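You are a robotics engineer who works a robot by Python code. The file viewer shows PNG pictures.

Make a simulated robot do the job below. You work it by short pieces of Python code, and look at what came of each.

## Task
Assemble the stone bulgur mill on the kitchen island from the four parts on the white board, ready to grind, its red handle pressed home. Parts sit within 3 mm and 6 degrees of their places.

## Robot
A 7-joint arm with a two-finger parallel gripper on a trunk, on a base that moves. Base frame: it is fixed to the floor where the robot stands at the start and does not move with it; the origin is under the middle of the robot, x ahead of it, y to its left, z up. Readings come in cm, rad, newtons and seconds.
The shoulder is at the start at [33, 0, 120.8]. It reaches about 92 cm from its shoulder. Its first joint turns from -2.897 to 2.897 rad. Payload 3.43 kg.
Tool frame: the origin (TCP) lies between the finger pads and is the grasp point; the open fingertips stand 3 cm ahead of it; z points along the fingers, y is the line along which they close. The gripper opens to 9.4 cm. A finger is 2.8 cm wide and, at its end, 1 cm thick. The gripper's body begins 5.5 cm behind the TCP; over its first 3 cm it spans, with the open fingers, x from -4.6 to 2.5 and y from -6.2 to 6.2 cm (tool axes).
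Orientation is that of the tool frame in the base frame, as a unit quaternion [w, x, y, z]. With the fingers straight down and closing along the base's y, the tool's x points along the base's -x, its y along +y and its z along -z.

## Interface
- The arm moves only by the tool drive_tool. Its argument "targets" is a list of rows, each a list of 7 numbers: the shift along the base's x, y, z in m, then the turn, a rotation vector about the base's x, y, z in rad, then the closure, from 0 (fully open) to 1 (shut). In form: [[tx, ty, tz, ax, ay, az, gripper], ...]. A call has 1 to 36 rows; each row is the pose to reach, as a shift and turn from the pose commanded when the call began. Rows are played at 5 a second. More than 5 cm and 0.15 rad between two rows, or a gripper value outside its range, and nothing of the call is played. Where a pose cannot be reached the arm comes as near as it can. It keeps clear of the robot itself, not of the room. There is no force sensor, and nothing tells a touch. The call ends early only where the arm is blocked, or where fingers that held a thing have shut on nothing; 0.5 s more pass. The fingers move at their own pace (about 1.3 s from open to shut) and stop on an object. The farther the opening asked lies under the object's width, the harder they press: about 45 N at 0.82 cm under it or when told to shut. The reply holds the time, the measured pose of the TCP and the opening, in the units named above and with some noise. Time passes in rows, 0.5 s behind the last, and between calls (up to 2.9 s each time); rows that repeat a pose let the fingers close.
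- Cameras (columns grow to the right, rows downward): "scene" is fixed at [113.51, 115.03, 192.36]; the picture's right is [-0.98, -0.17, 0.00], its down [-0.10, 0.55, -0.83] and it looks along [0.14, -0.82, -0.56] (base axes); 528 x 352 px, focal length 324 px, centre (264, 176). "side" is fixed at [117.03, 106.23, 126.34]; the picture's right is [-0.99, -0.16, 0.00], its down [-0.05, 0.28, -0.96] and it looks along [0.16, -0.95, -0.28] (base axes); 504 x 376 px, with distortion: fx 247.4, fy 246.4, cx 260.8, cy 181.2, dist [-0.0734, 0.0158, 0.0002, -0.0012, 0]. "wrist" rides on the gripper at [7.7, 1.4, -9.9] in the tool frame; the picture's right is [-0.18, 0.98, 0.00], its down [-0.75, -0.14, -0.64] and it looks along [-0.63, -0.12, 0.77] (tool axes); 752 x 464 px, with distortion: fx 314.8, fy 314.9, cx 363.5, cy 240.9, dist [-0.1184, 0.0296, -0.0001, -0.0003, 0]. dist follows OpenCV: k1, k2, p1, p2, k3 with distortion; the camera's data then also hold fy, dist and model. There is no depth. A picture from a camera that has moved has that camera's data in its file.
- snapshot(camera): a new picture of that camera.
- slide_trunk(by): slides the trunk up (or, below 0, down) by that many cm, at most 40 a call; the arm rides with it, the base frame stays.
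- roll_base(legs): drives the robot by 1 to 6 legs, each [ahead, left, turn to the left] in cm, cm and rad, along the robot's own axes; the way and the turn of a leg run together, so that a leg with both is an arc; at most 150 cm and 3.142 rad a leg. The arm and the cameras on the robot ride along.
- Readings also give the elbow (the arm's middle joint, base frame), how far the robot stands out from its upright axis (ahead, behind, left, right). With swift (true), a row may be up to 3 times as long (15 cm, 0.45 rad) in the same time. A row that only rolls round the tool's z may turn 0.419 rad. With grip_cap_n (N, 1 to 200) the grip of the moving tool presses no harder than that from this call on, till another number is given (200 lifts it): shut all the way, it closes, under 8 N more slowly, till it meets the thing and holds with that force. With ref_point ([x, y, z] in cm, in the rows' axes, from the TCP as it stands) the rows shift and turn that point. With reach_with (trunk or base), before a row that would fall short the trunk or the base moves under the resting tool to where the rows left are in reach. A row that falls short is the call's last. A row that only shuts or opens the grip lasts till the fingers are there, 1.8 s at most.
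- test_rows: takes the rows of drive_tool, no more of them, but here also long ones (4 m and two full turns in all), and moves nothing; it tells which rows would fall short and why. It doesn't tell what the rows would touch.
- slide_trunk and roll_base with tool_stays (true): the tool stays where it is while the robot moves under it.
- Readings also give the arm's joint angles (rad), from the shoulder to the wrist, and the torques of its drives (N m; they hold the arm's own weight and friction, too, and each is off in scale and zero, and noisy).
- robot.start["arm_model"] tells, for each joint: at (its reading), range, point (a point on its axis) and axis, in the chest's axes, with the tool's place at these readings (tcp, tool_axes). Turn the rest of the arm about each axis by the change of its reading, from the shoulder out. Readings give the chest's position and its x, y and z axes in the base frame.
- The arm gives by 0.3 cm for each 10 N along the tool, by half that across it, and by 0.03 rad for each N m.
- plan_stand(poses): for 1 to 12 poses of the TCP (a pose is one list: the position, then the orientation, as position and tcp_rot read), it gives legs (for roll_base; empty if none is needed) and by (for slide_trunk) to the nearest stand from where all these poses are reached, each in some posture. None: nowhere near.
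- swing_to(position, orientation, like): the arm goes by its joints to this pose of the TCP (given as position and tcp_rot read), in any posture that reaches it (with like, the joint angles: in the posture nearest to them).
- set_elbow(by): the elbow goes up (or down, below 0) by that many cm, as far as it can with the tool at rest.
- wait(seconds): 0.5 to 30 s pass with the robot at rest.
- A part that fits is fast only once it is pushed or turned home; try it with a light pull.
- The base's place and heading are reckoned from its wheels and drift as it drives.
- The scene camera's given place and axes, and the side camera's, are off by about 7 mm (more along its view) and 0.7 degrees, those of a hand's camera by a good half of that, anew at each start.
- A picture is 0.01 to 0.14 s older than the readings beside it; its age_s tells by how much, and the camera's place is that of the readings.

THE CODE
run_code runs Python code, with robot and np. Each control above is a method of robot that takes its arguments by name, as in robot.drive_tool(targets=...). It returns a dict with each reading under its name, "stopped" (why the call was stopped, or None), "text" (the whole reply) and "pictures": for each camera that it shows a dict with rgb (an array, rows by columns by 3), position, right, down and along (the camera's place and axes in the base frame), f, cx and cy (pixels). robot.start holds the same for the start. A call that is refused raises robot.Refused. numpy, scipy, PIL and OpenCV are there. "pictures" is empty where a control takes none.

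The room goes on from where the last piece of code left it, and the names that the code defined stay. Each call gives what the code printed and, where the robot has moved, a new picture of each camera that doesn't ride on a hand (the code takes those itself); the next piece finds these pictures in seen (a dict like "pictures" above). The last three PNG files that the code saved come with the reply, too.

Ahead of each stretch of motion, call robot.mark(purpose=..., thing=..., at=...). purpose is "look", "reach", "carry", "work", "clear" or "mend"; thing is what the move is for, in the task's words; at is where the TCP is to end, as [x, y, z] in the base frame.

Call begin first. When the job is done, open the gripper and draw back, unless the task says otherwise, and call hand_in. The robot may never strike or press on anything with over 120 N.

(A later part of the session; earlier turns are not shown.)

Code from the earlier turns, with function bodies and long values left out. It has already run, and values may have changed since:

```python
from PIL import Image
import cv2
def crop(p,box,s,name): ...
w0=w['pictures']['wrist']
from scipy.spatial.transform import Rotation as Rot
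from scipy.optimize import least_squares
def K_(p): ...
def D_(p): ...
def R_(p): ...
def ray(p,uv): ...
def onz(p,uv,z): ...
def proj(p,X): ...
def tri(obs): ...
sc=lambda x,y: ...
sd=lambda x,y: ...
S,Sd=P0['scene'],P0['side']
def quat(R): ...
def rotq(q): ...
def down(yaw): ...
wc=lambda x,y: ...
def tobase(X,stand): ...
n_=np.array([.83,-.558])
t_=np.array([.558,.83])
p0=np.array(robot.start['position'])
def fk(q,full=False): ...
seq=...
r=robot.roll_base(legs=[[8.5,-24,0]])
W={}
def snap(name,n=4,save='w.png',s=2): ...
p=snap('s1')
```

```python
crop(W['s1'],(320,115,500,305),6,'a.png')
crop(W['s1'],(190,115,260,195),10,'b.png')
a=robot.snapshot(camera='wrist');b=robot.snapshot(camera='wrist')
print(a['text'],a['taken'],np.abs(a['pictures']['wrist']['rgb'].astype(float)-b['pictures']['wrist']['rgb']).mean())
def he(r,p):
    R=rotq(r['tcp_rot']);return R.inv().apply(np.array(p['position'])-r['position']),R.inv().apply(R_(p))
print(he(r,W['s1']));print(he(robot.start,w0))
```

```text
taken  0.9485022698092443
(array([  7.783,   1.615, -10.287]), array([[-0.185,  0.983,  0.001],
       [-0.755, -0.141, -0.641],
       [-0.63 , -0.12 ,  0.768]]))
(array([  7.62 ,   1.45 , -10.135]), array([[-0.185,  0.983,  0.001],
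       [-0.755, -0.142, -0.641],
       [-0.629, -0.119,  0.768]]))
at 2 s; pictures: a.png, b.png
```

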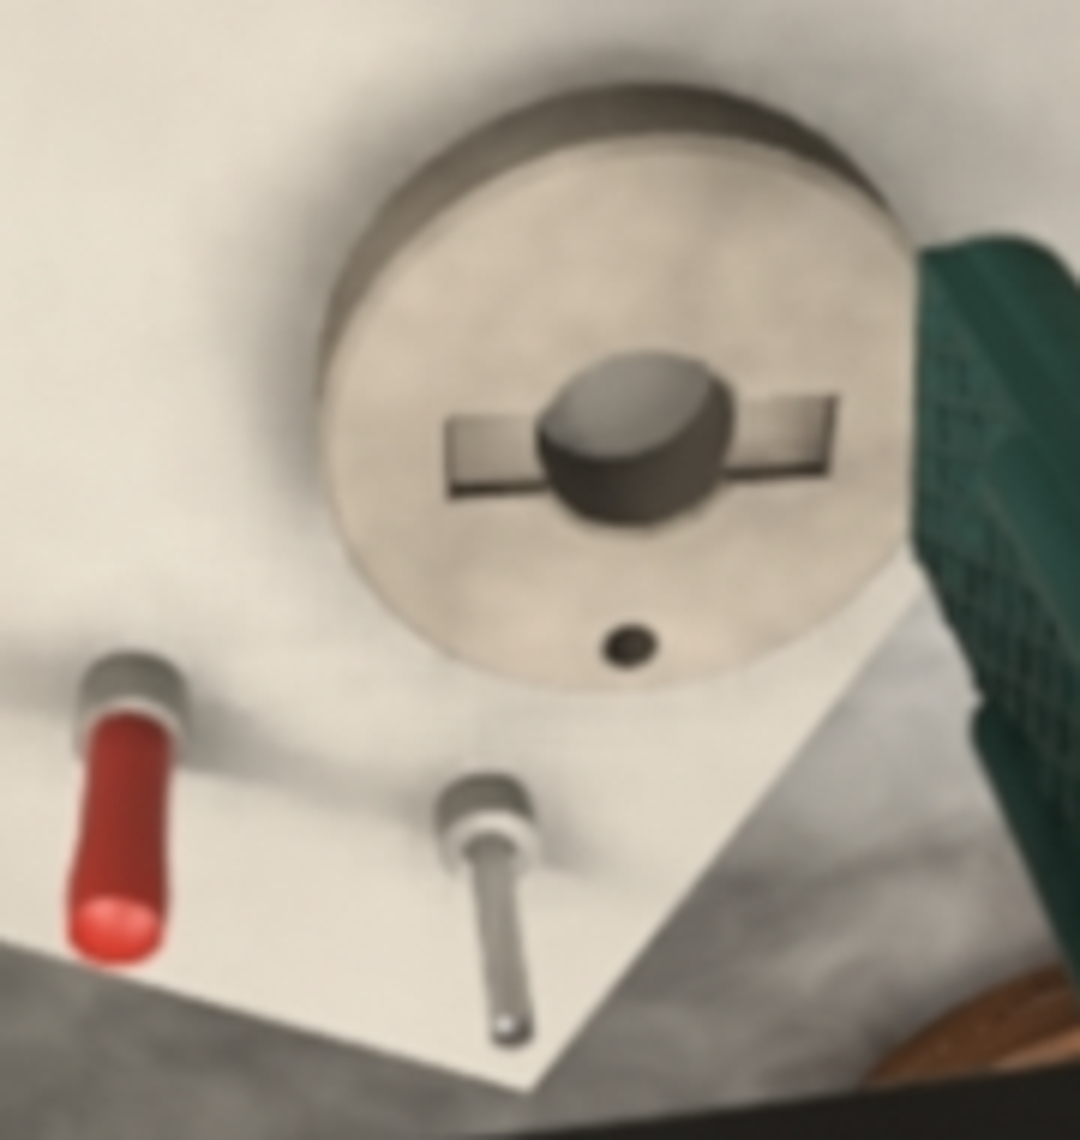

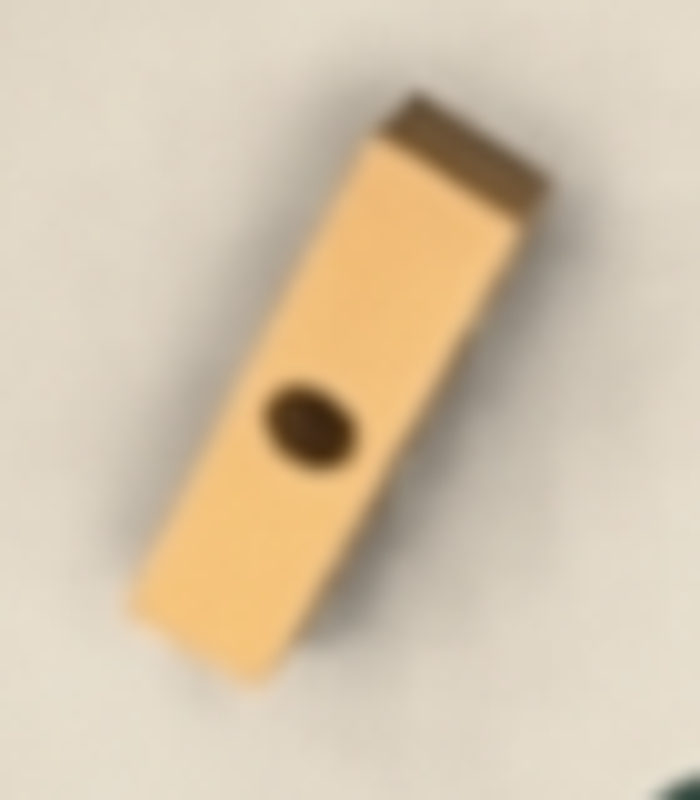

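```python
def cc(x0,y0,s): return lambda x,y:(x0+(x+.5)/s-.5,y0+(y+.5)/s-.5)
a=cc(320,115,6);b=cc(190,115,10);f=cc(0,0,2);s1=W['s1'];W['s0']=w0
print('hole',*tri([(w0,wc(927,521)),(s1,a(629,645))]))
print('slotA',*tri([(w0,wc(1000,402)),(s1,a(838,393))]))
print('slotB',*tri([(w0,wc(1005,438)),(s1,a(830,475))]))
print('barhole',*tri([(w0,wc(243,321)),(s1,b(311,427))]))
print('bar bottom',*tri([(w0,wc(262,220)),(s1,b(415,88))]))
print('bar top',*tri([(w0,wc(243,243)),(s1,b(372,135))]))
print('corner1',*tri([(w0,wc(1326,100)),(s1,f(1128,183))]))
print('corner2',*tri([(w0,wc(181,511)),(s1,f(359,458))]))
print('pin top',*tri([(S,sc(559,250)),(Sd,sd(533,126)),(s1,a(510,1030))]))
print('handle top',*tri([(S,sc(609,203)),(Sd,sd(574,97)),(s1,a(115,930))]))
print('pin holder',*tri([(w0,wc(905,607)),(s1,a(490,848))]))
for z in (90.3,):
  for n,p in dict(s1=(445,417),s2=(449,499),s3=(838,393),s4=(830,475),eyeL=(537,435),eyeR=(735,420),eyeT=(650,350),eyeB=(625,528),rimT=(660,133),rimB=(600,693),rimL=(325,430),hl=(603,647),hr=(657,643)).items(): print(n,onz(s1,a(*p),z))
print([onz(s1,b(*p),88.6) for p in [(372,135),(525,228),(258,692),(125,608),(265,405),(357,450)]])
print([onz(s1,a(*p),95) for p in [(488,1030),(532,1028)]],[onz(s1,a(*p),96.5) for p in [(68,925),(163,928)]])
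```

```text
hole [ 65.516 -60.455  89.387] [array([-0. , -0.1]), array([0.1, 0.1])]
slotA [ 59.259 -55.153  89.355] [array([-0.2, -0.4]), array([0.2, 0.5])]
slotB [ 61.186 -55.447  89.568] [array([0.1, 0.2]), array([-0.1, -0.3])]
barhole [ 50.303 -87.11   87.607] [array([-0.1, -0.1]), array([0.1, 0.1])]
bar bottom [ 46.601 -84.348  86.048] [array([-0.2, -0.2]), array([0.2, 0.3])]
bar top [ 46.748 -84.503  87.431] [array([-0.4, -0.4]), array([0.4, 0.5])]
corner1 [ 50.292 -40.306  85.663] [array([0.2, 0.4]), array([-0.2, -0.4])]
corner2 [  61.603 -101.584   85.923] [array([-0.2, -0.2]), array([0.2, 0.2])]
pin top [ 72.824 -64.872  95.195] [array([-1. , -0.1]), array([1. , 0.1]), array([-0.3,  0.6])]
handle top [ 66.793 -73.745  96.378] [array([-0.7, -0.1]), array([1.1, 0.5]), array([-0.7,  3.4])]
pin holder [ 73.431 -64.73   87.445] [array([0.1, 0.4]), array([-0.2, -0.5])]
s1 [ 57.643 -64.193  90.3  ]
s2 [ 59.804 -64.381  90.3  ]
s3 [ 58.61  -55.407  90.3  ]
s4 [ 60.751 -55.6    90.3  ]
eyeL [ 58.482 -62.204  90.3  ]
eyeR [ 58.898 -57.74   90.3  ]
eyeT [ 56.792 -59.532  90.3  ]
eyeB [ 61.35  -60.413  90.3  ]
rimT [ 51.856 -58.988  90.3  ]
rimB [ 66.155 -61.372  90.3  ]
rimL [ 57.476 -66.894  90.3  ]
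hl [ 64.732 -61.19   90.3  ]
hr [ 64.857 -59.865  90.3  ]
[array([ 46.358, -83.938,  88.6  ]), array([ 47.958, -82.483,  88.6  ]), array([ 53.562, -89.199,  88.6  ]), array([ 51.898, -90.485,  88.6  ]), array([ 49.496, -87.03 ,  88.6  ]), array([ 50.386, -86.066,  88.6  ])]
[array([ 72.796, -65.37 ,  95.   ]), array([ 72.941, -64.251,  95.   ])] [array([ 65.668, -74.477,  96.5  ]), array([ 66.172, -72.335,  96.5  ])]
at 2 s; pictures: none, as the robot has not moved
```

```python
from scipy.interpolate import CubicSpline, PchipInterpolator
from scipy.spatial.transform import Slerp
CAM=np.array([7.7,1.4,-9.9])
RTC=Rot.from_matrix(((he(r,W['s1'])[1]+he(robot.start,w0)[1])/2).T)  # cam->tool
def toolof(p):
    R=Rot.from_matrix(R_(p).T)*RTC.inv(); return np.array(p['position'])-R.apply(CAM),R
cmd={'p':np.array([43.85,-65.75,117.5]),'R':down(0),'g':0.}
LOG=[]
def gclos(gap): return float(np.clip(1-gap/9.42,0,1))
def mkrows(p,R=None,g=None,via=(),v=3.5,w=.13,nmin=3,gspan=(0,1)):
    R=cmd['R'] if R is None else R; g=cmd['g'] if g is None else g
    P=np.array([cmd['p'],*via,p],float)
    d=np.r_[0,np.cumsum(np.linalg.norm(np.diff(P,axis=0),axis=1)+1e-6)]
    sp=PchipInterpolator(d/d[-1],P)
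    ss=np.linspace(0,1,400);Q=sp(ss);L=np.r_[0,np.cumsum(np.linalg.norm(np.diff(Q,axis=0),axis=1)+1e-9)]
    rv=(R*cmd['R'].inv()).as_rotvec()
    n=int(max(nmin,np.ceil(1.34*L[-1]/v),np.ceil(1.34*np.linalg.norm(rv)/w)))
    tt=np.linspace(0,1,1001);vel=np.minimum(1,np.minimum(tt,1-tt)/.25);s=np.cumsum(vel);s/=s[-1]
    rows=[]
    for i in range(1,n+1):
        u=np.interp(i/n,tt,s);X=sp(np.interp(u*L[-1],L,ss))
        ug=np.clip((i/n-gspan[0])/(gspan[1]-gspan[0]),0,1)
        rows.append([*map(float,(X-cmd['p'])/100),*map(float,rv*u),float(cmd['g']+(g-cmd['g'])*ug)])
    return rows,np.array(p,float),R,g
def play(rows,p,R,g,**kw):
    global last
    last=robot.drive_tool(targets=rows,**kw)
    cmd.update(p=p,R=R,g=g);LOG.append((dict(cmd),{k:v for k,v in last.items() if k!='pictures'}))
    print('cmd',p,'read',last['position'],'rot err',(rotq(last['tcp_rot'])*R.inv()).as_rotvec(),'gap',last['finger_gap'],'stopped',last['stopped'])
    print(' q',last['joint angles'],'tau',last['joint torques'],'chest',last['chest position'],'t',last['clock'])
    return last
def move(p,R=None,g=None,via=(),v=3.5,w=.13,nmin=3,gspan=(0,1),**kw):
    rows,p,R,g=mkrows(p,R,g,via,v,w,nmin,gspan)
    t=robot.test_rows(targets=rows)['text']
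    assert 'every row' in t,t
    return play(rows,p,R,g,**kw)
def look(name,**kw):
    p=snap(name,**kw);p['cmd']=dict(cmd);p['read']=LOG[-1][1]
    X,R=toolof(p);print(' cam-tool',X,'minus cmd',X-cmd['p'],(R*cmd['R'].inv()).as_rotvec());return p
C0=np.array([59.7,-59.95]);ang=np.radians(-6)
G=C0+4.65*np.array([np.cos(ang),np.sin(ang)])
robot.mark(purpose='reach',thing='upper millstone',at=[*G,89.5])
move([G[0]-1.5,G[1]-.5,104],down(ang+np.pi/2),gclos(7.4))
p=look('s2')
```

```text
cmd [ 62.825 -60.936 104.   ] read [62.71, -60.96, 103.91] rot err [ 0.001  0.001 -0.006] gap 7.3 stopped None
 q [1.993, 1.688, -1.571, 1.861, -1.457, 1.539, 1.541] tau [-0.32, 18.59, 8.07, -0.41, 1.07, -0.1, -0.01] chest [41.62, -24.09, 120.75] t 5.3
 cam-tool [ 62.793 -60.883 103.963] minus cmd [-0.031  0.053 -0.037] [ 0.001  0.001 -0.001]
at 5 s; pictures: scene, side, w.png
```

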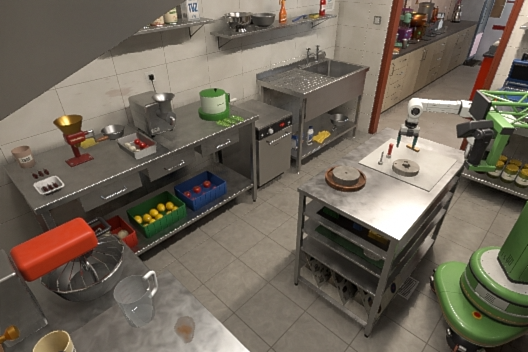

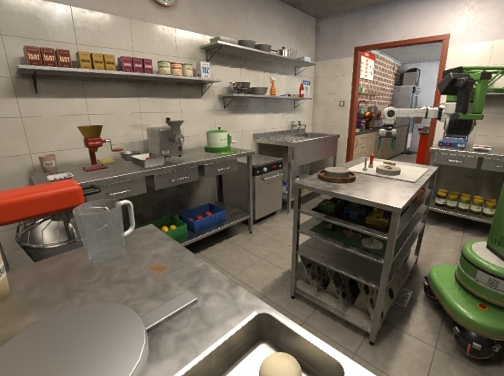

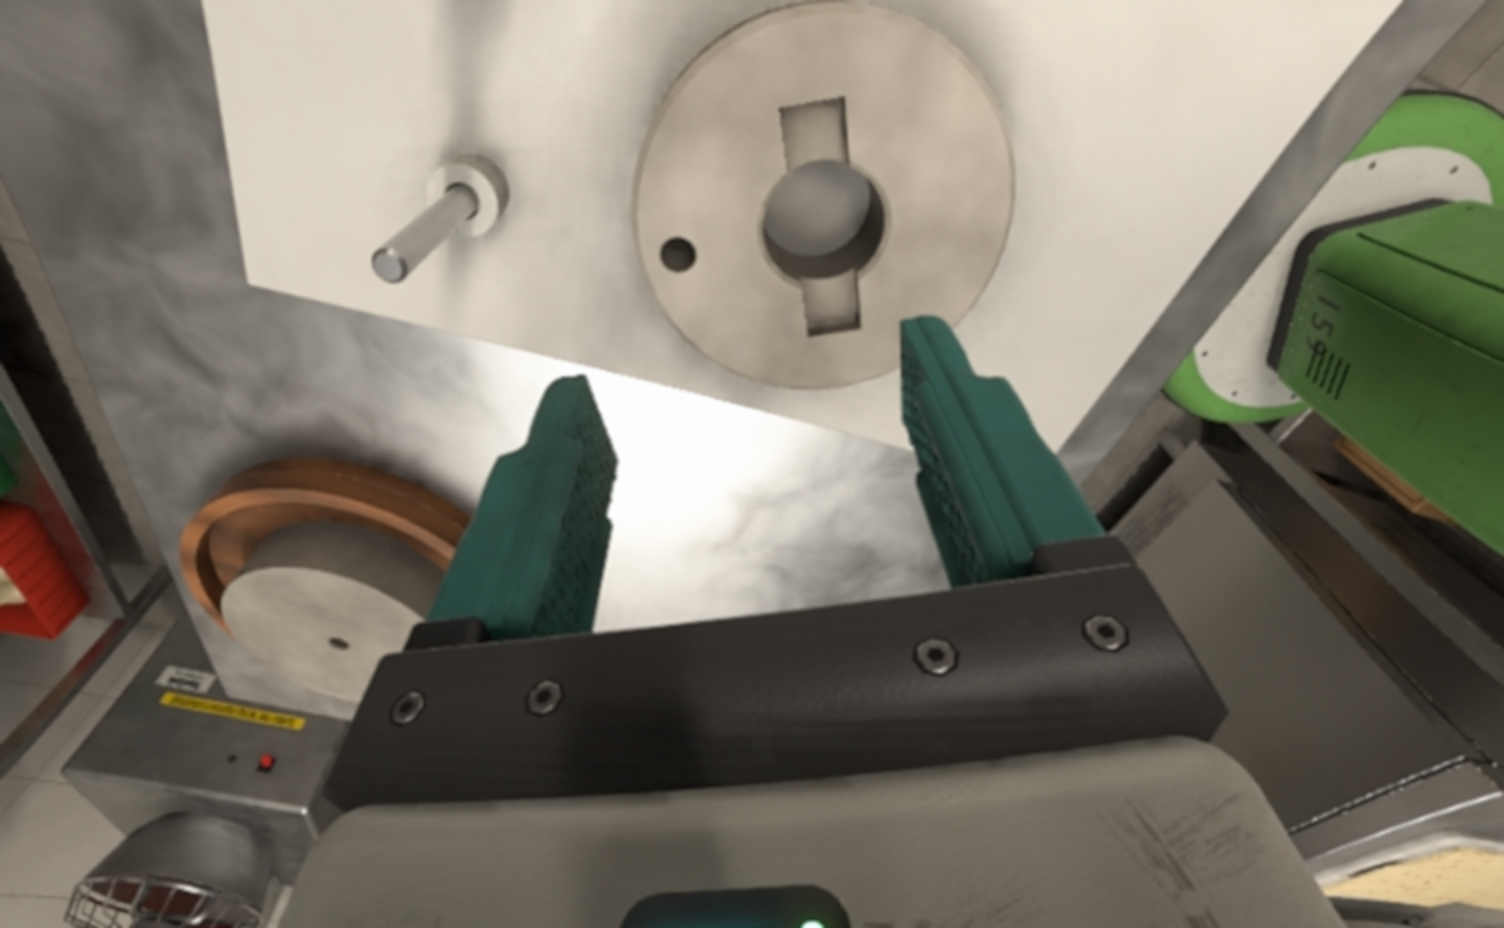

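```python
crop(W['s2'],(310,0,520,200),6,'a.png')
crop(W['s2'],(110,60,270,160),8,'b.png')
crop(W['s2'],(80,220,250,360),7,'c.png')
```

```text
at 5 s; pictures: a.png, b.png, c.png
```

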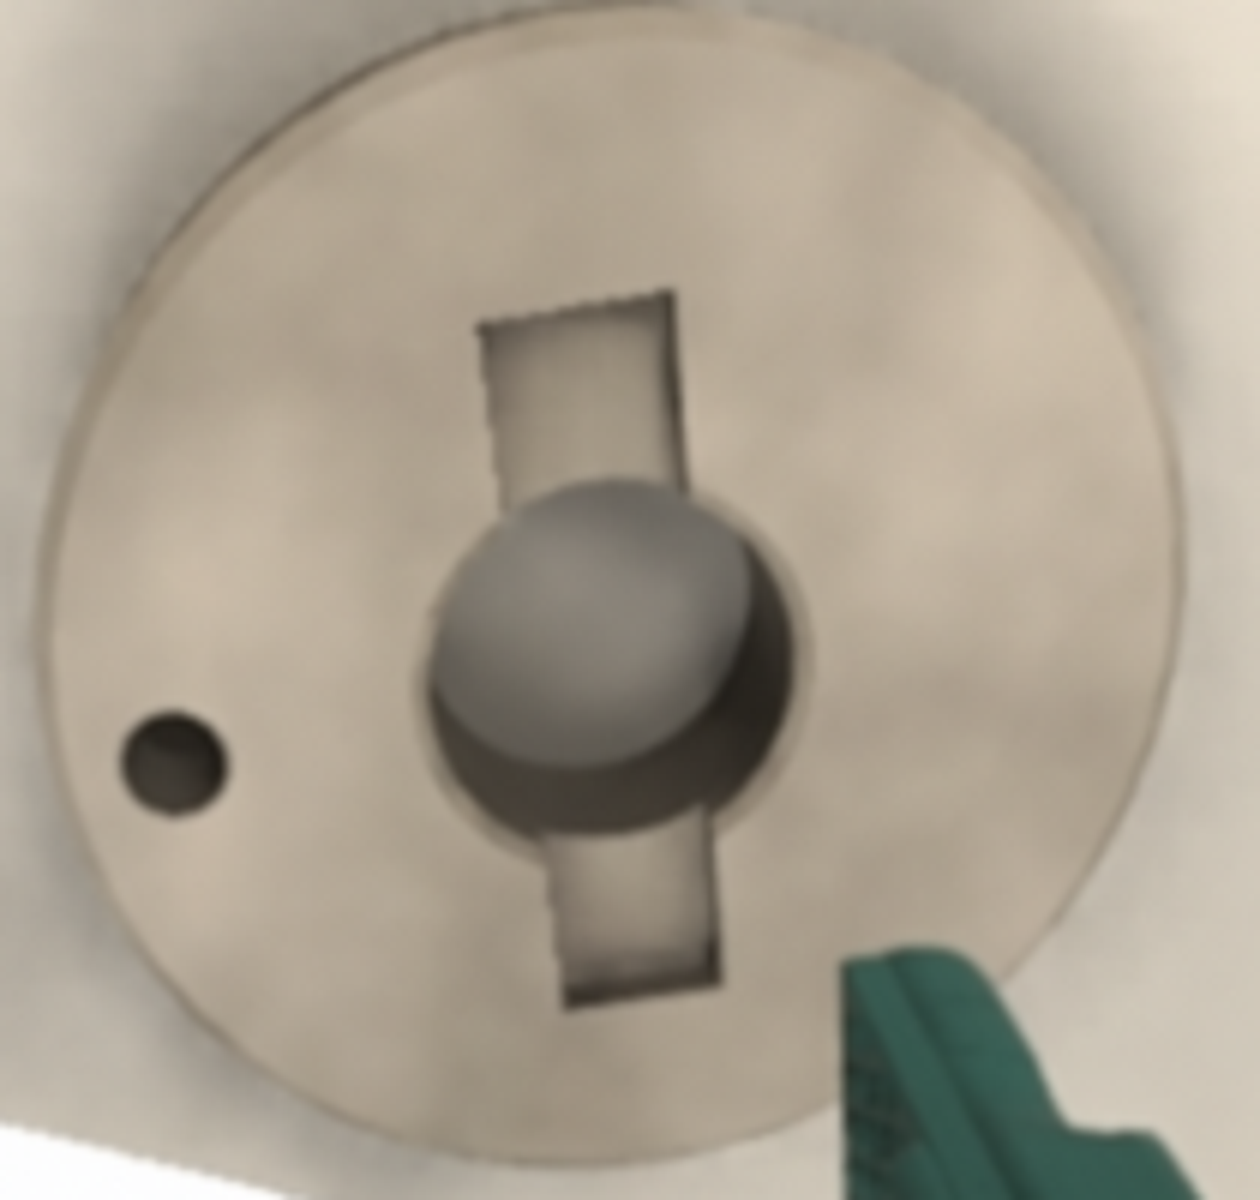

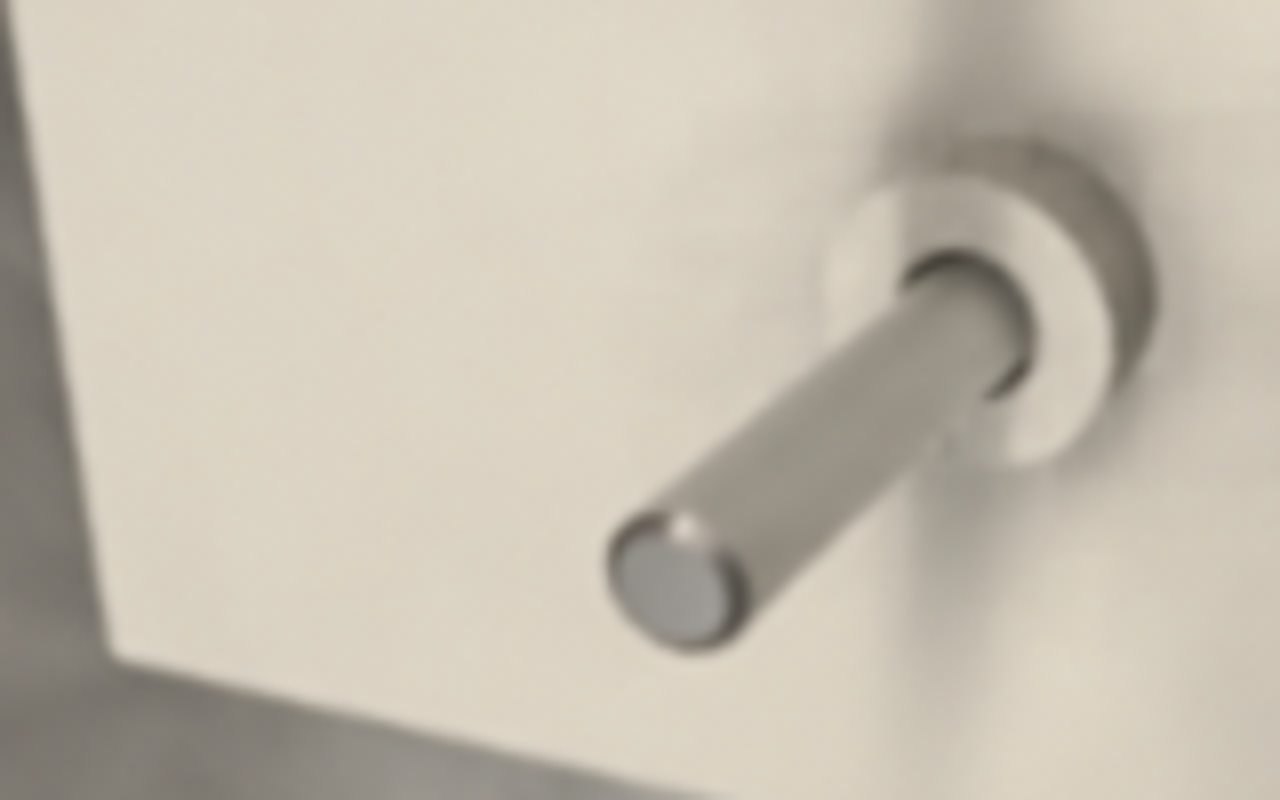

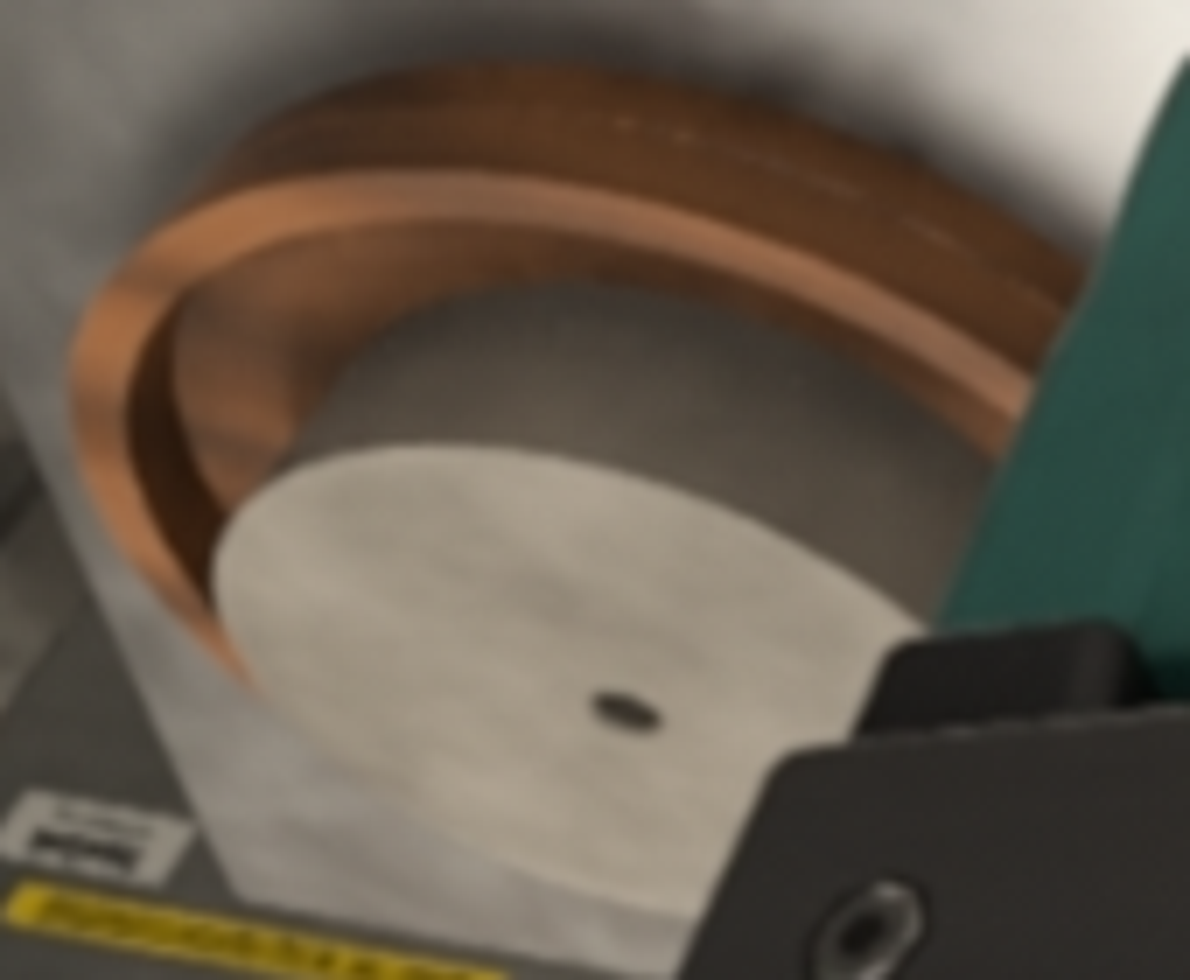

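```python
def cropg(p,box,s,gam=.6):
    im=Image.fromarray((255*(p['rgb']/255.)**gam).astype(np.uint8)).crop(box); return im.resize((im.width*s,im.height*s),Image.BICUBIC)
def sheet(ims,name):
    o=Image.new('RGB',(sum(i.width for i in ims),max(i.height for i in ims)));x=0
    for i in ims:o.paste(i,(x,0));x+=i.width
    o.save(name)
sheet([cropg(W['s1'],(210,180,310,330),7),cropg(W['s1'],(460,145,560,295),7)],'a.png')
sheet([cropg(W['s2'],(230,180,330,330),7),cropg(W['s2'],(440,145,540,295),7)],'b.png')
T=dict(W['s1']);T['position']=CAM;M=RTC.as_matrix().T;T['right'],T['down'],T['along']=M
for X in [(1.4,-4.71,3),(-1.4,-4.71,3),(1.4,4.71,3),(-1.4,4.71,3),(1.4,-3.65,3),(-1.4,-3.65,3),(1.4,3.65,3),(-1.4,3.65,3)]: print(X,proj(T,X))
```

```text
(1.4, -4.71, 3) [[261.14 184.74]]
(-1.4, -4.71, 3) [[281.327 230.724]]
(1.4, 4.71, 3) [[464.757 149.965]]
(-1.4, 4.71, 3) [[464.357 202.872]]
(1.4, -3.65, 3) [[282.212 180.794]]
(-1.4, -3.65, 3) [[300.522 227.717]]
(1.4, 3.65, 3) [[440.708 153.686]]
(-1.4, 3.65, 3) [[442.88  206.046]]
at 5 s; pictures: a.png, b.png
```

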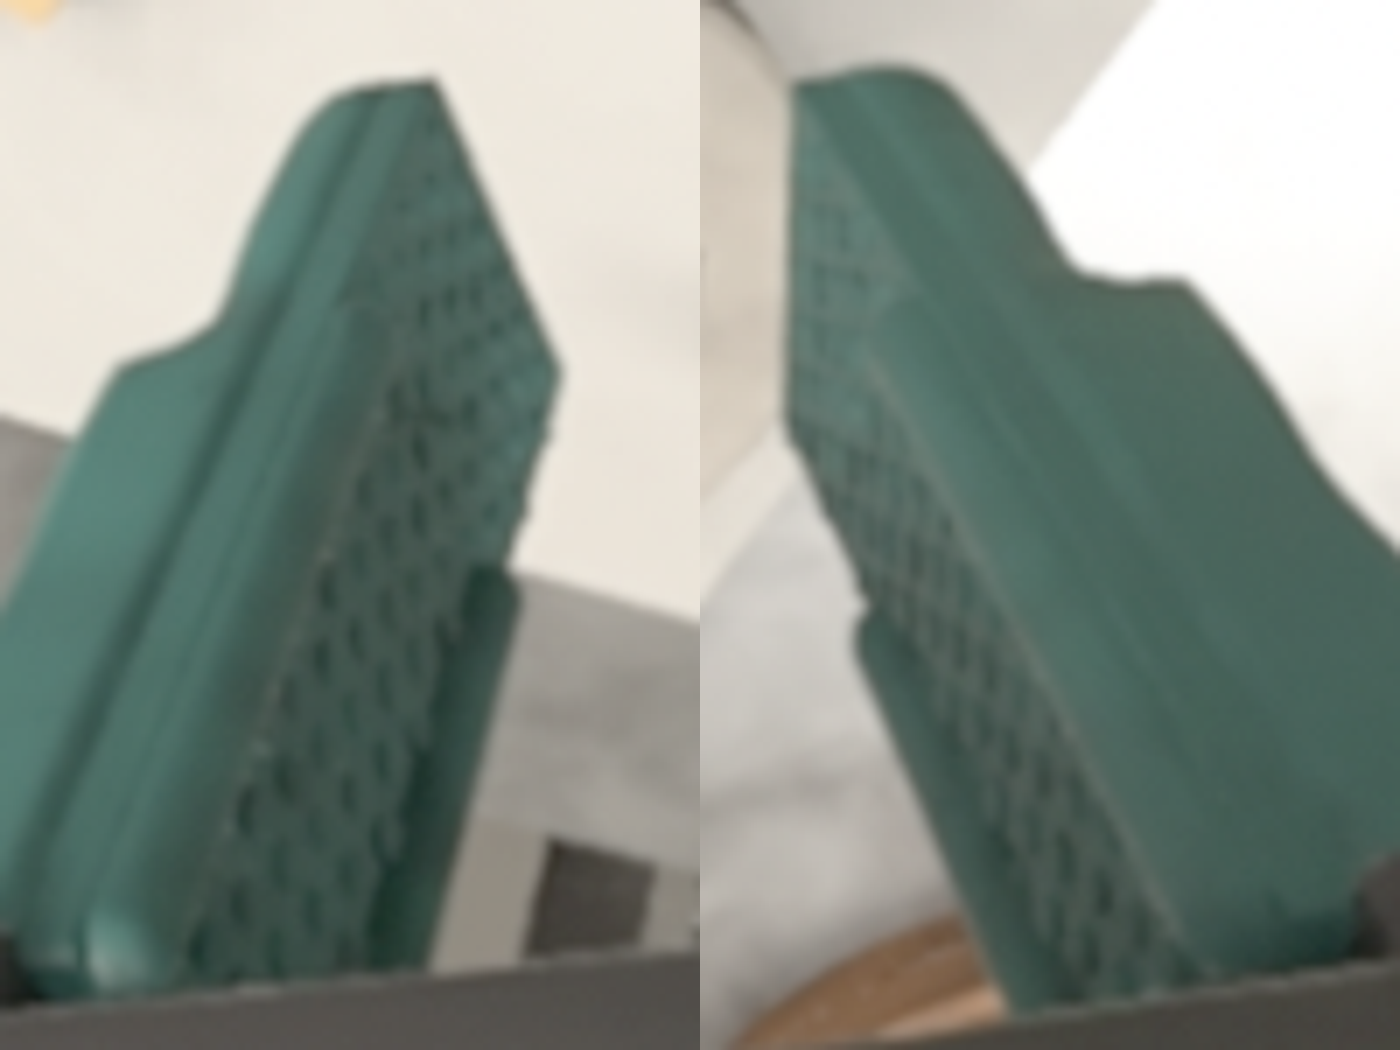

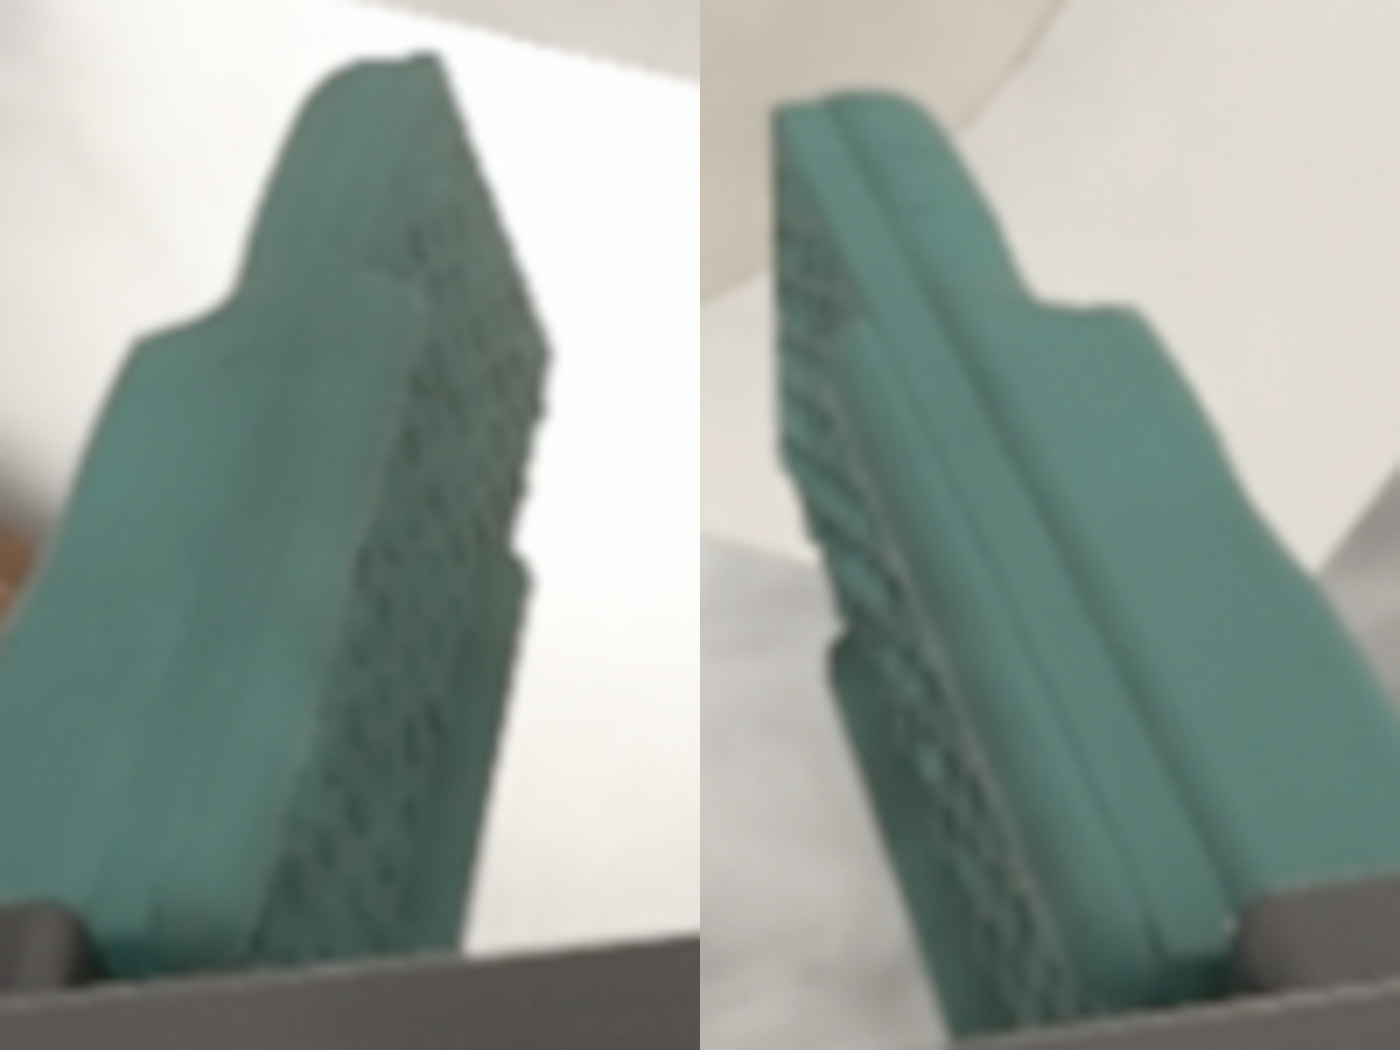

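```python
a2=cc(310,0,6);b2=cc(110,60,8);c2=cc(80,220,7);a1=cc(320,115,6);b1=cc(190,115,10)
OBS=[('s0','hh',wc(927,521),.3),('s1','hh',a1(629,645),.2),('s2','hh',a2(175,763),.2),
('s1','sl1',a1(445,417),.4),('s1','sl2',a1(449,499),.4),('s1','sl3',a1(838,393),.4),('s1','sl4',a1(830,475),.4),
('s2','sl1',a2(675,287),.4),('s2','sl2',a2(474,324),.4),('s2','sl3',a2(723,985),.4),('s2','sl4',a2(564,1011),.4),
('s0','sl3',wc(1000,402),.6),('s0','sl4',wc(1005,438),.6),
('s0','barhole',wc(243,321),.3),('s1','barhole',b1(311,427),.2),
('s0','c1',wc(1326,100),.5),('s1','c1',f(1128,183),.5),('s0','c2',wc(181,511),.5),('s1','c2',f(359,458),.5),
('s1','c3',a1(530,1093),.4),('s2','c3',b2(112,658),.4),
('s1','pintop',a1(511,1033),.5),('s2','pintop',b2(673,588),.4),
('s1','pinh',a1(490,848),.6),('s2','pinh',b2(968,326),.6)]
FO=[]
for gap,L,Rr,pts in [(9.42,cc(210,180,7),cc(360,145,7),[(436,75),(563,372),(793,82),(785,428)]),(7.33,cc(230,180,7),cc(340,145,7),[(438,50),(553,350),(772,105),(779,452)])]:
    FO+=[(1,-gap/2,L(*pts[0])),(-1,-gap/2,L(*pts[1])),(1,gap/2,Rr(*pts[2])),(-1,gap/2,Rr(*pts[3]))]
def corr(p,h,d=None):
    X,R=toolof(p)
    if d is not None: X=X+d[:3];R=Rot.from_rotvec(d[3:])*R
    q=dict(p);q['position']=X+R.apply(CAM+h[:3]);M=(R*Rot.from_rotvec(h[3:6])*RTC).as_matrix().T
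    q['right'],q['down'],q['along']=M;return q
def BA(verbose=True):
    global HE,PT,DV,FP
    views=sorted({o[0] for o in OBS});names=sorted({o[1] for o in OBS if sum(k[1]==o[1] for k in OBS)>1})
    X0=[tri([(W[o[0]],o[2]) for o in OBS if o[1]==n])[0] for n in names]
    ob=[o for o in OBS if o[1] in names]
    def un(x): return x[:6],x[6:10],dict(zip(views,x[10:10+6*len(views)].reshape(-1,6))),dict(zip(names,x[10+6*len(views):].reshape(-1,3)))
    def res(x):
        h,fp,dv,pt=un(x);cams={v:corr(W[v],h,dv[v]) for v in views};r=[]
        for v,n,uv,s in ob: r+=list((proj(cams[v],pt[n])[0]-uv)/s)
        t=corr(T,h)
        for sx,y,uv in FO: r+=list((proj(t,[sx*fp[0]+fp[3],y+np.sign(y)*fp[1],fp[2]])[0]-uv)/.5)
        r+=list(h[:3]/.4)+list(h[3:]/.007)+[(fp[0]-1.3)/.2,fp[1]/.1,(fp[2]-3)/.08,fp[3]/.03]
        for v in views: r+=list(dv[v][:3]/([.4,.4,.03] if v=='s0' else .02))+list(dv[v][3:]/([.001,.001,.005] if v=='s0' else .0005))
        return np.array(r)
    s=least_squares(res,np.r_[np.zeros(6),1.3,0,3,0,np.zeros(6*len(views)),np.ravel(X0)],x_scale='jac')
    HE,FP,DV,PT=un(s.x);sd=np.sqrt(np.diag(np.linalg.inv(s.jac.T@s.jac)));sdd=un(sd)
    print('HE',HE[:3],HE[3:]*1000,'sd',sd[:3],sd[3:6]*1000,'FP',FP,'cost',2*s.cost,len(s.fun)-len(s.x))
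    if verbose:
        for n in names: print(n,PT[n],sdd[3][n],[(o[0],np.round(s.fun[2*i:2*i+2]*o[3],1).tolist()) for i,o in enumerate(ob) if o[1]==n])
        print(DV);print('finger',s.fun[2*len(ob):2*len(ob)+2*len(FO)]*.5)
BA()
def cam(n): return corr(W[n],HE,DV.get(n))
print(tri([(cam('s2'),c2(627,711)),(S,sc(337,376)),(Sd,sd(325,207))]))
```

```text
HE [ 0.402 -0.32  -0.014] [ 2.858 -5.404  1.98 ] sd [0.101 0.049 0.143] [2.212 3.324 2.045] FP [ 1.337  0.011  3.001 -0.004] cost 16.91308944938142 33
barhole [ 50.038 -87.563  87.795] [0.117 0.171 0.337] [('s0', [0.1, 0.1]), ('s1', [-0.0, -0.0])]
c1 [ 50.225 -40.691  85.545] [0.113 0.131 0.266] [('s0', [0.2, 0.4]), ('s1', [-0.2, -0.3])]
c2 [  61.267 -102.011   86.262] [0.297 0.465 0.527] [('s0', [-0.1, -0.1]), ('s1', [0.0, 0.1])]
c3 [ 86.21  -65.178  86.269] [0.707 0.117 0.768] [('s1', [-0.1, -0.1]), ('s2', [-0.0, 0.1])]
hh [ 65.33  -60.939  89.535] [0.048 0.067 0.239] [('s0', [-0.1, -0.2]), ('s1', [0.1, 0.1]), ('s2', [-0.0, -0.0])]
pinh [ 73.363 -65.193  87.676] [0.245 0.096 0.482] [('s1', [0.2, 0.0]), ('s2', [-0.0, -0.1])]
pintop [ 73.293 -65.201  94.864] [0.248 0.095 0.375] [('s1', [0.7, 0.3]), ('s2', [0.0, -0.2])]
sl1 [ 57.962 -64.662  89.547] [0.047 0.064 0.206] [('s1', [0.0, 0.0]), ('s2', [-0.0, -0.0])]
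sl2 [ 60.276 -64.883  89.387] [0.041 0.067 0.227] [('s1', [-0.1, -0.0]), ('s2', [0.0, 0.1])]
sl3 [ 58.998 -55.665  89.477] [0.043 0.07  0.203] [('s1', [-0.0, 0.0]), ('s2', [-0.1, 0.2]), ('s0', [-0.8, -0.7])]
sl4 [ 61.236 -55.89   89.435] [0.042 0.074 0.214] [('s1', [-0.3, 0.1]), ('s2', [0.1, 0.0]), ('s0', [0.7, 0.1])]
{'s0': array([-0.021,  0.105, -0.006,  0.   ,  0.   , -0.001]), 's1': array([ 0.   , -0.001,  0.002, -0.   , -0.   ,  0.   ]), 's2': array([-0.,  0.,  0.,  0.,  0., -0.])}
finger [-0.221 -0.198 -0.059  0.203  0.137  0.133  0.035 -0.149  0.087 -0.371  0.184  0.445 -0.159  0.41  -0.028 -0.507]
(array([ 94.758, -44.486,  90.974]), [array([-0.2,  0.4]), array([-1. , -0.4]), array([1. , 0.3])])
at 5 s; pictures: none, as the robot has not moved
```

```python
def rect(p,c,z,half,ppc=50):
    n=int(2*half*ppc);g=(np.arange(n)+.5)/ppc-half
    X,Y=np.meshgrid(c[0]+g,c[1]-g);uv=proj(p,np.c_[X.ravel(),Y.ravel(),np.full(n*n,z)]).reshape(n,n,2).astype(np.float32)
    return cv2.remap(p['rgb'],uv[...,0],uv[...,1],cv2.INTER_CUBIC)
def circ(c,z,r,n=120): 
    t=np.linspace(0,2*np.pi,n,endpoint=False);return np.c_[c[0]+r*np.cos(t),c[1]+r*np.sin(t),np.full(n,z)]
def overlay(p,sets,box,s,name,gam=1):
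    im=np.array(cropg(p,box,s,gam));cols=[(255,0,0),(0,200,0),(0,80,255),(255,0,255),(0,220,220),(255,255,0)]
    for i,X in enumerate(sets):
        for u in (proj(p,X)-box[:2]+.5)*s-.5:
            if np.all(np.abs(u)<1e4): cv2.circle(im,(int(round(u[0])),int(round(u[1]))),1,cols[i%6],-1)
    Image.fromarray(im).save(name)
C0=np.mean([PT[k] for k in ('sl1','sl2','sl3','sl4')],0);print(C0)
c=cam('s2')
for n,z,pp in [('rim',89.2,[(35,650),(1187,540),(580,1168),(620,3),(200,1020),(1060,920),(1000,150),(240,165)]),('eye',89.25,[(428,690),(795,660),(470,790),(755,545),(750,775)])]:
    print(n,[round(np.linalg.norm((onz(c,a2(*u),z)-C0)[:2]),2) for u in pp])
overlay(cam('s1'),[circ(C0,89.2,7.4),circ(C0,86,7.4),circ(C0,89.25,2.35,40),circ(C0,86,2.35,40)],(360,115,490,240),8,'a.png')
overlay(c,[circ(C0,89.2,7.4),circ(C0,86,7.4),circ(C0,89.25,2.35,40),circ(C0,86,2.35,40),circ(C0,88.7,2.35,40)],(310,0,520,200),6,'b.png')
```

```text
[ 59.618 -60.275  89.461]
rim [np.float64(7.43), np.float64(7.44), np.float64(7.43), np.float64(7.49), np.float64(7.4), np.float64(7.44), np.float64(7.32), np.float64(7.48)]
eye [np.float64(2.37), np.float64(2.38), np.float64(2.31), np.float64(2.39), np.float64(2.33)]
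at 5 s; pictures: a.png, b.png
```

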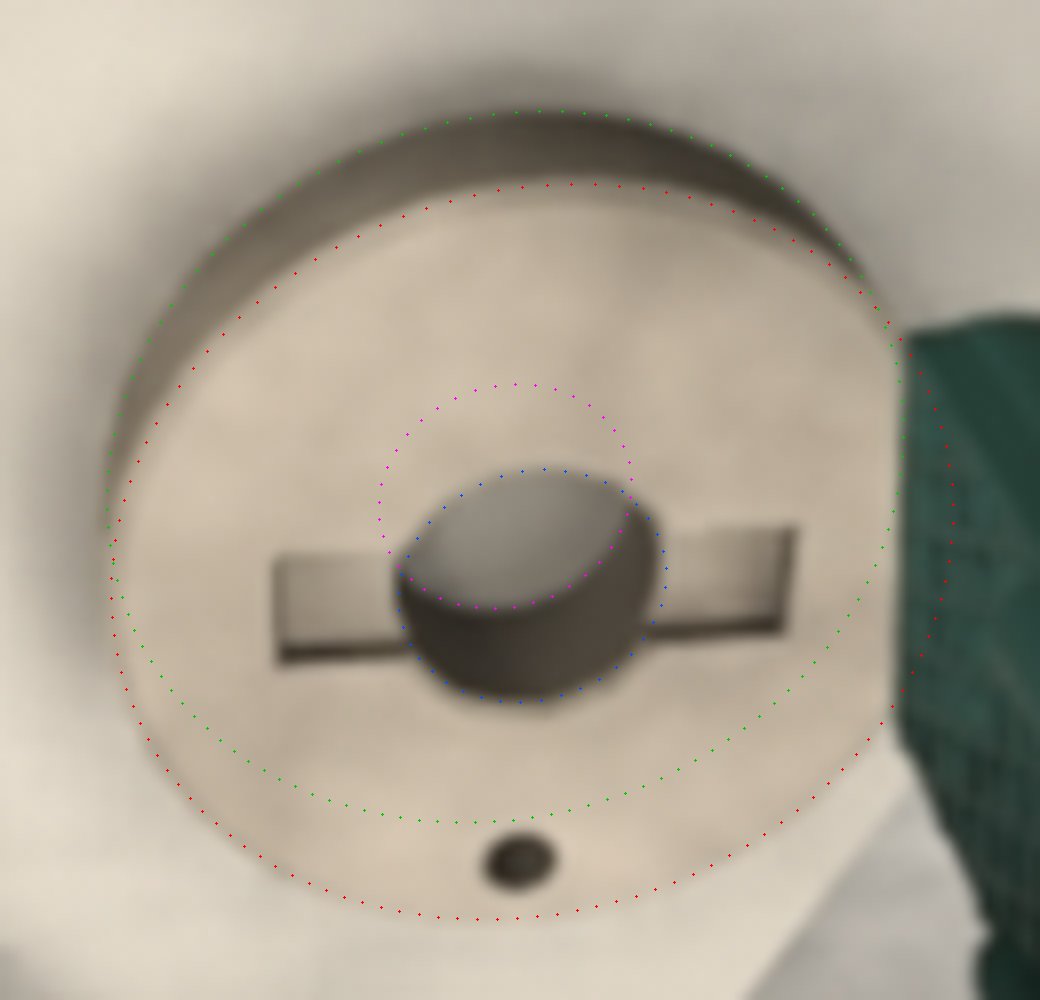

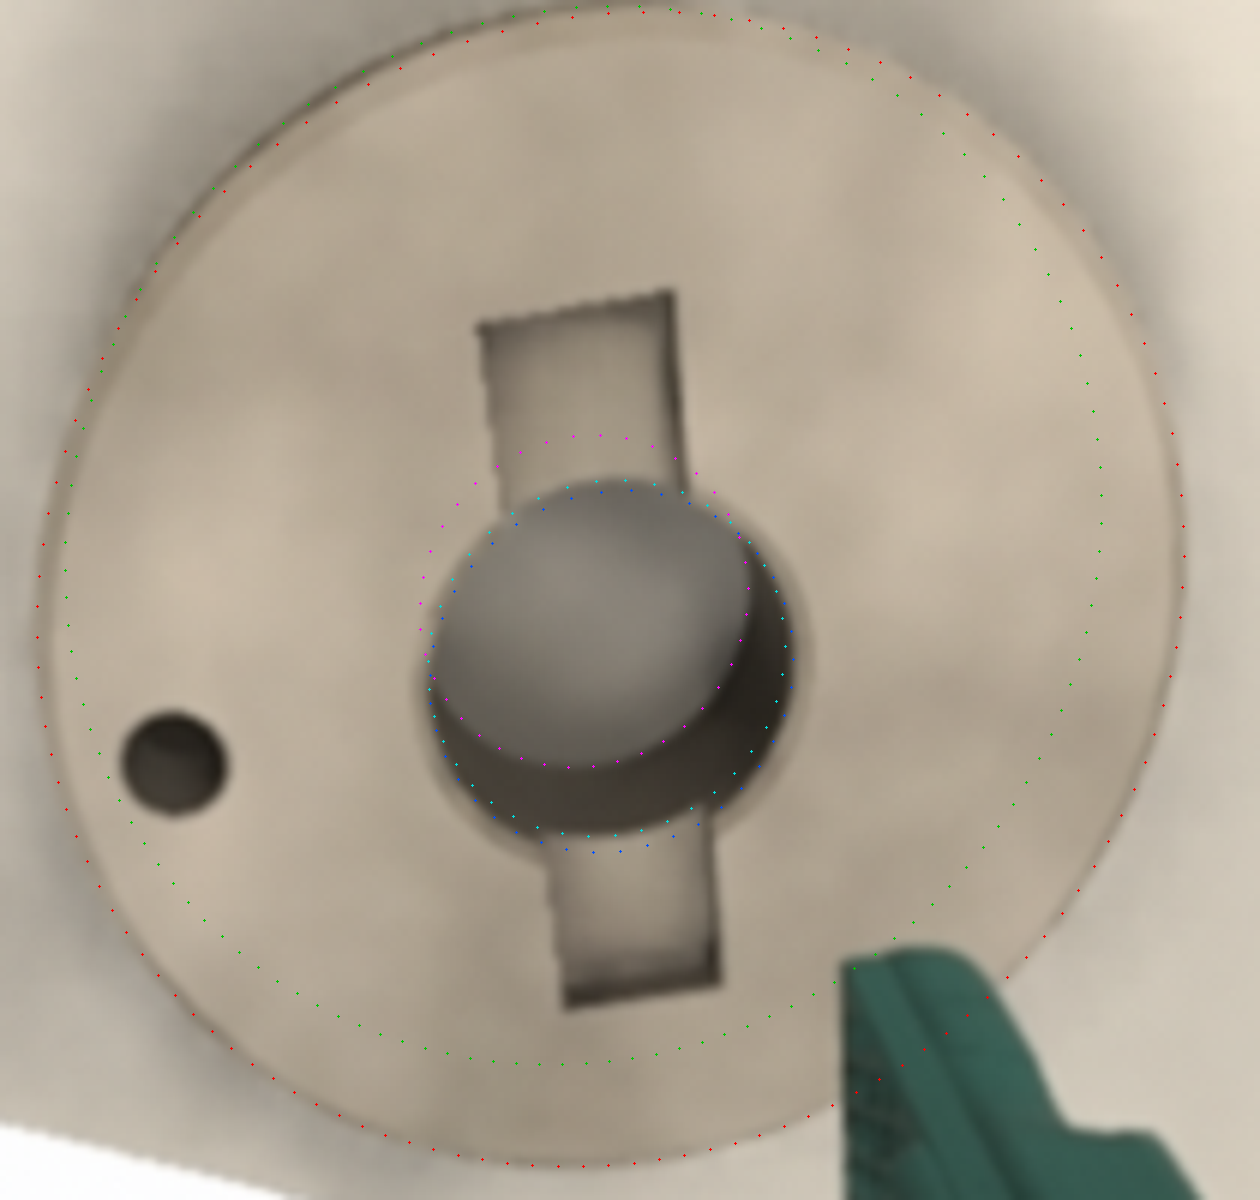

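```python
ang=np.radians(-6.3);e=np.array([np.cos(ang),np.sin(ang)])
G=C0[:2]+4.67*e
robot.mark(purpose='reach',thing='upper millstone',at=[*G,89.6])
move([*G,89.6],down(ang+np.pi/2),via=[[*G,95]],v=2.5)
p=look('s3')
overlay(cam('s3'),[circ(C0,89.2,7.43),circ(C0,86,7.43),circ(C0,89.25,2.35,40),[PT[k] for k in PT]],(0,0,752,464),2,'w.png')
```

```text
cmd [ 64.26  -60.788  89.6  ] read [64.12, -60.69, 89.55] rot err [ 0.     0.003 -0.   ] gap 7.3 stopped None
 q [1.93, 1.48, -1.785, 1.796, -1.709, 1.386, 1.564] tau [-0.23, 18.97, 8.14, 1.12, 0.92, -0.14, -0.02] chest [41.62, -24.09, 120.8] t 7.3
 cam-tool [ 64.198 -60.885  89.666] minus cmd [-0.062 -0.098  0.066] [0.006 0.004 0.003]
at 7 s; pictures: scene, side, w.png
```

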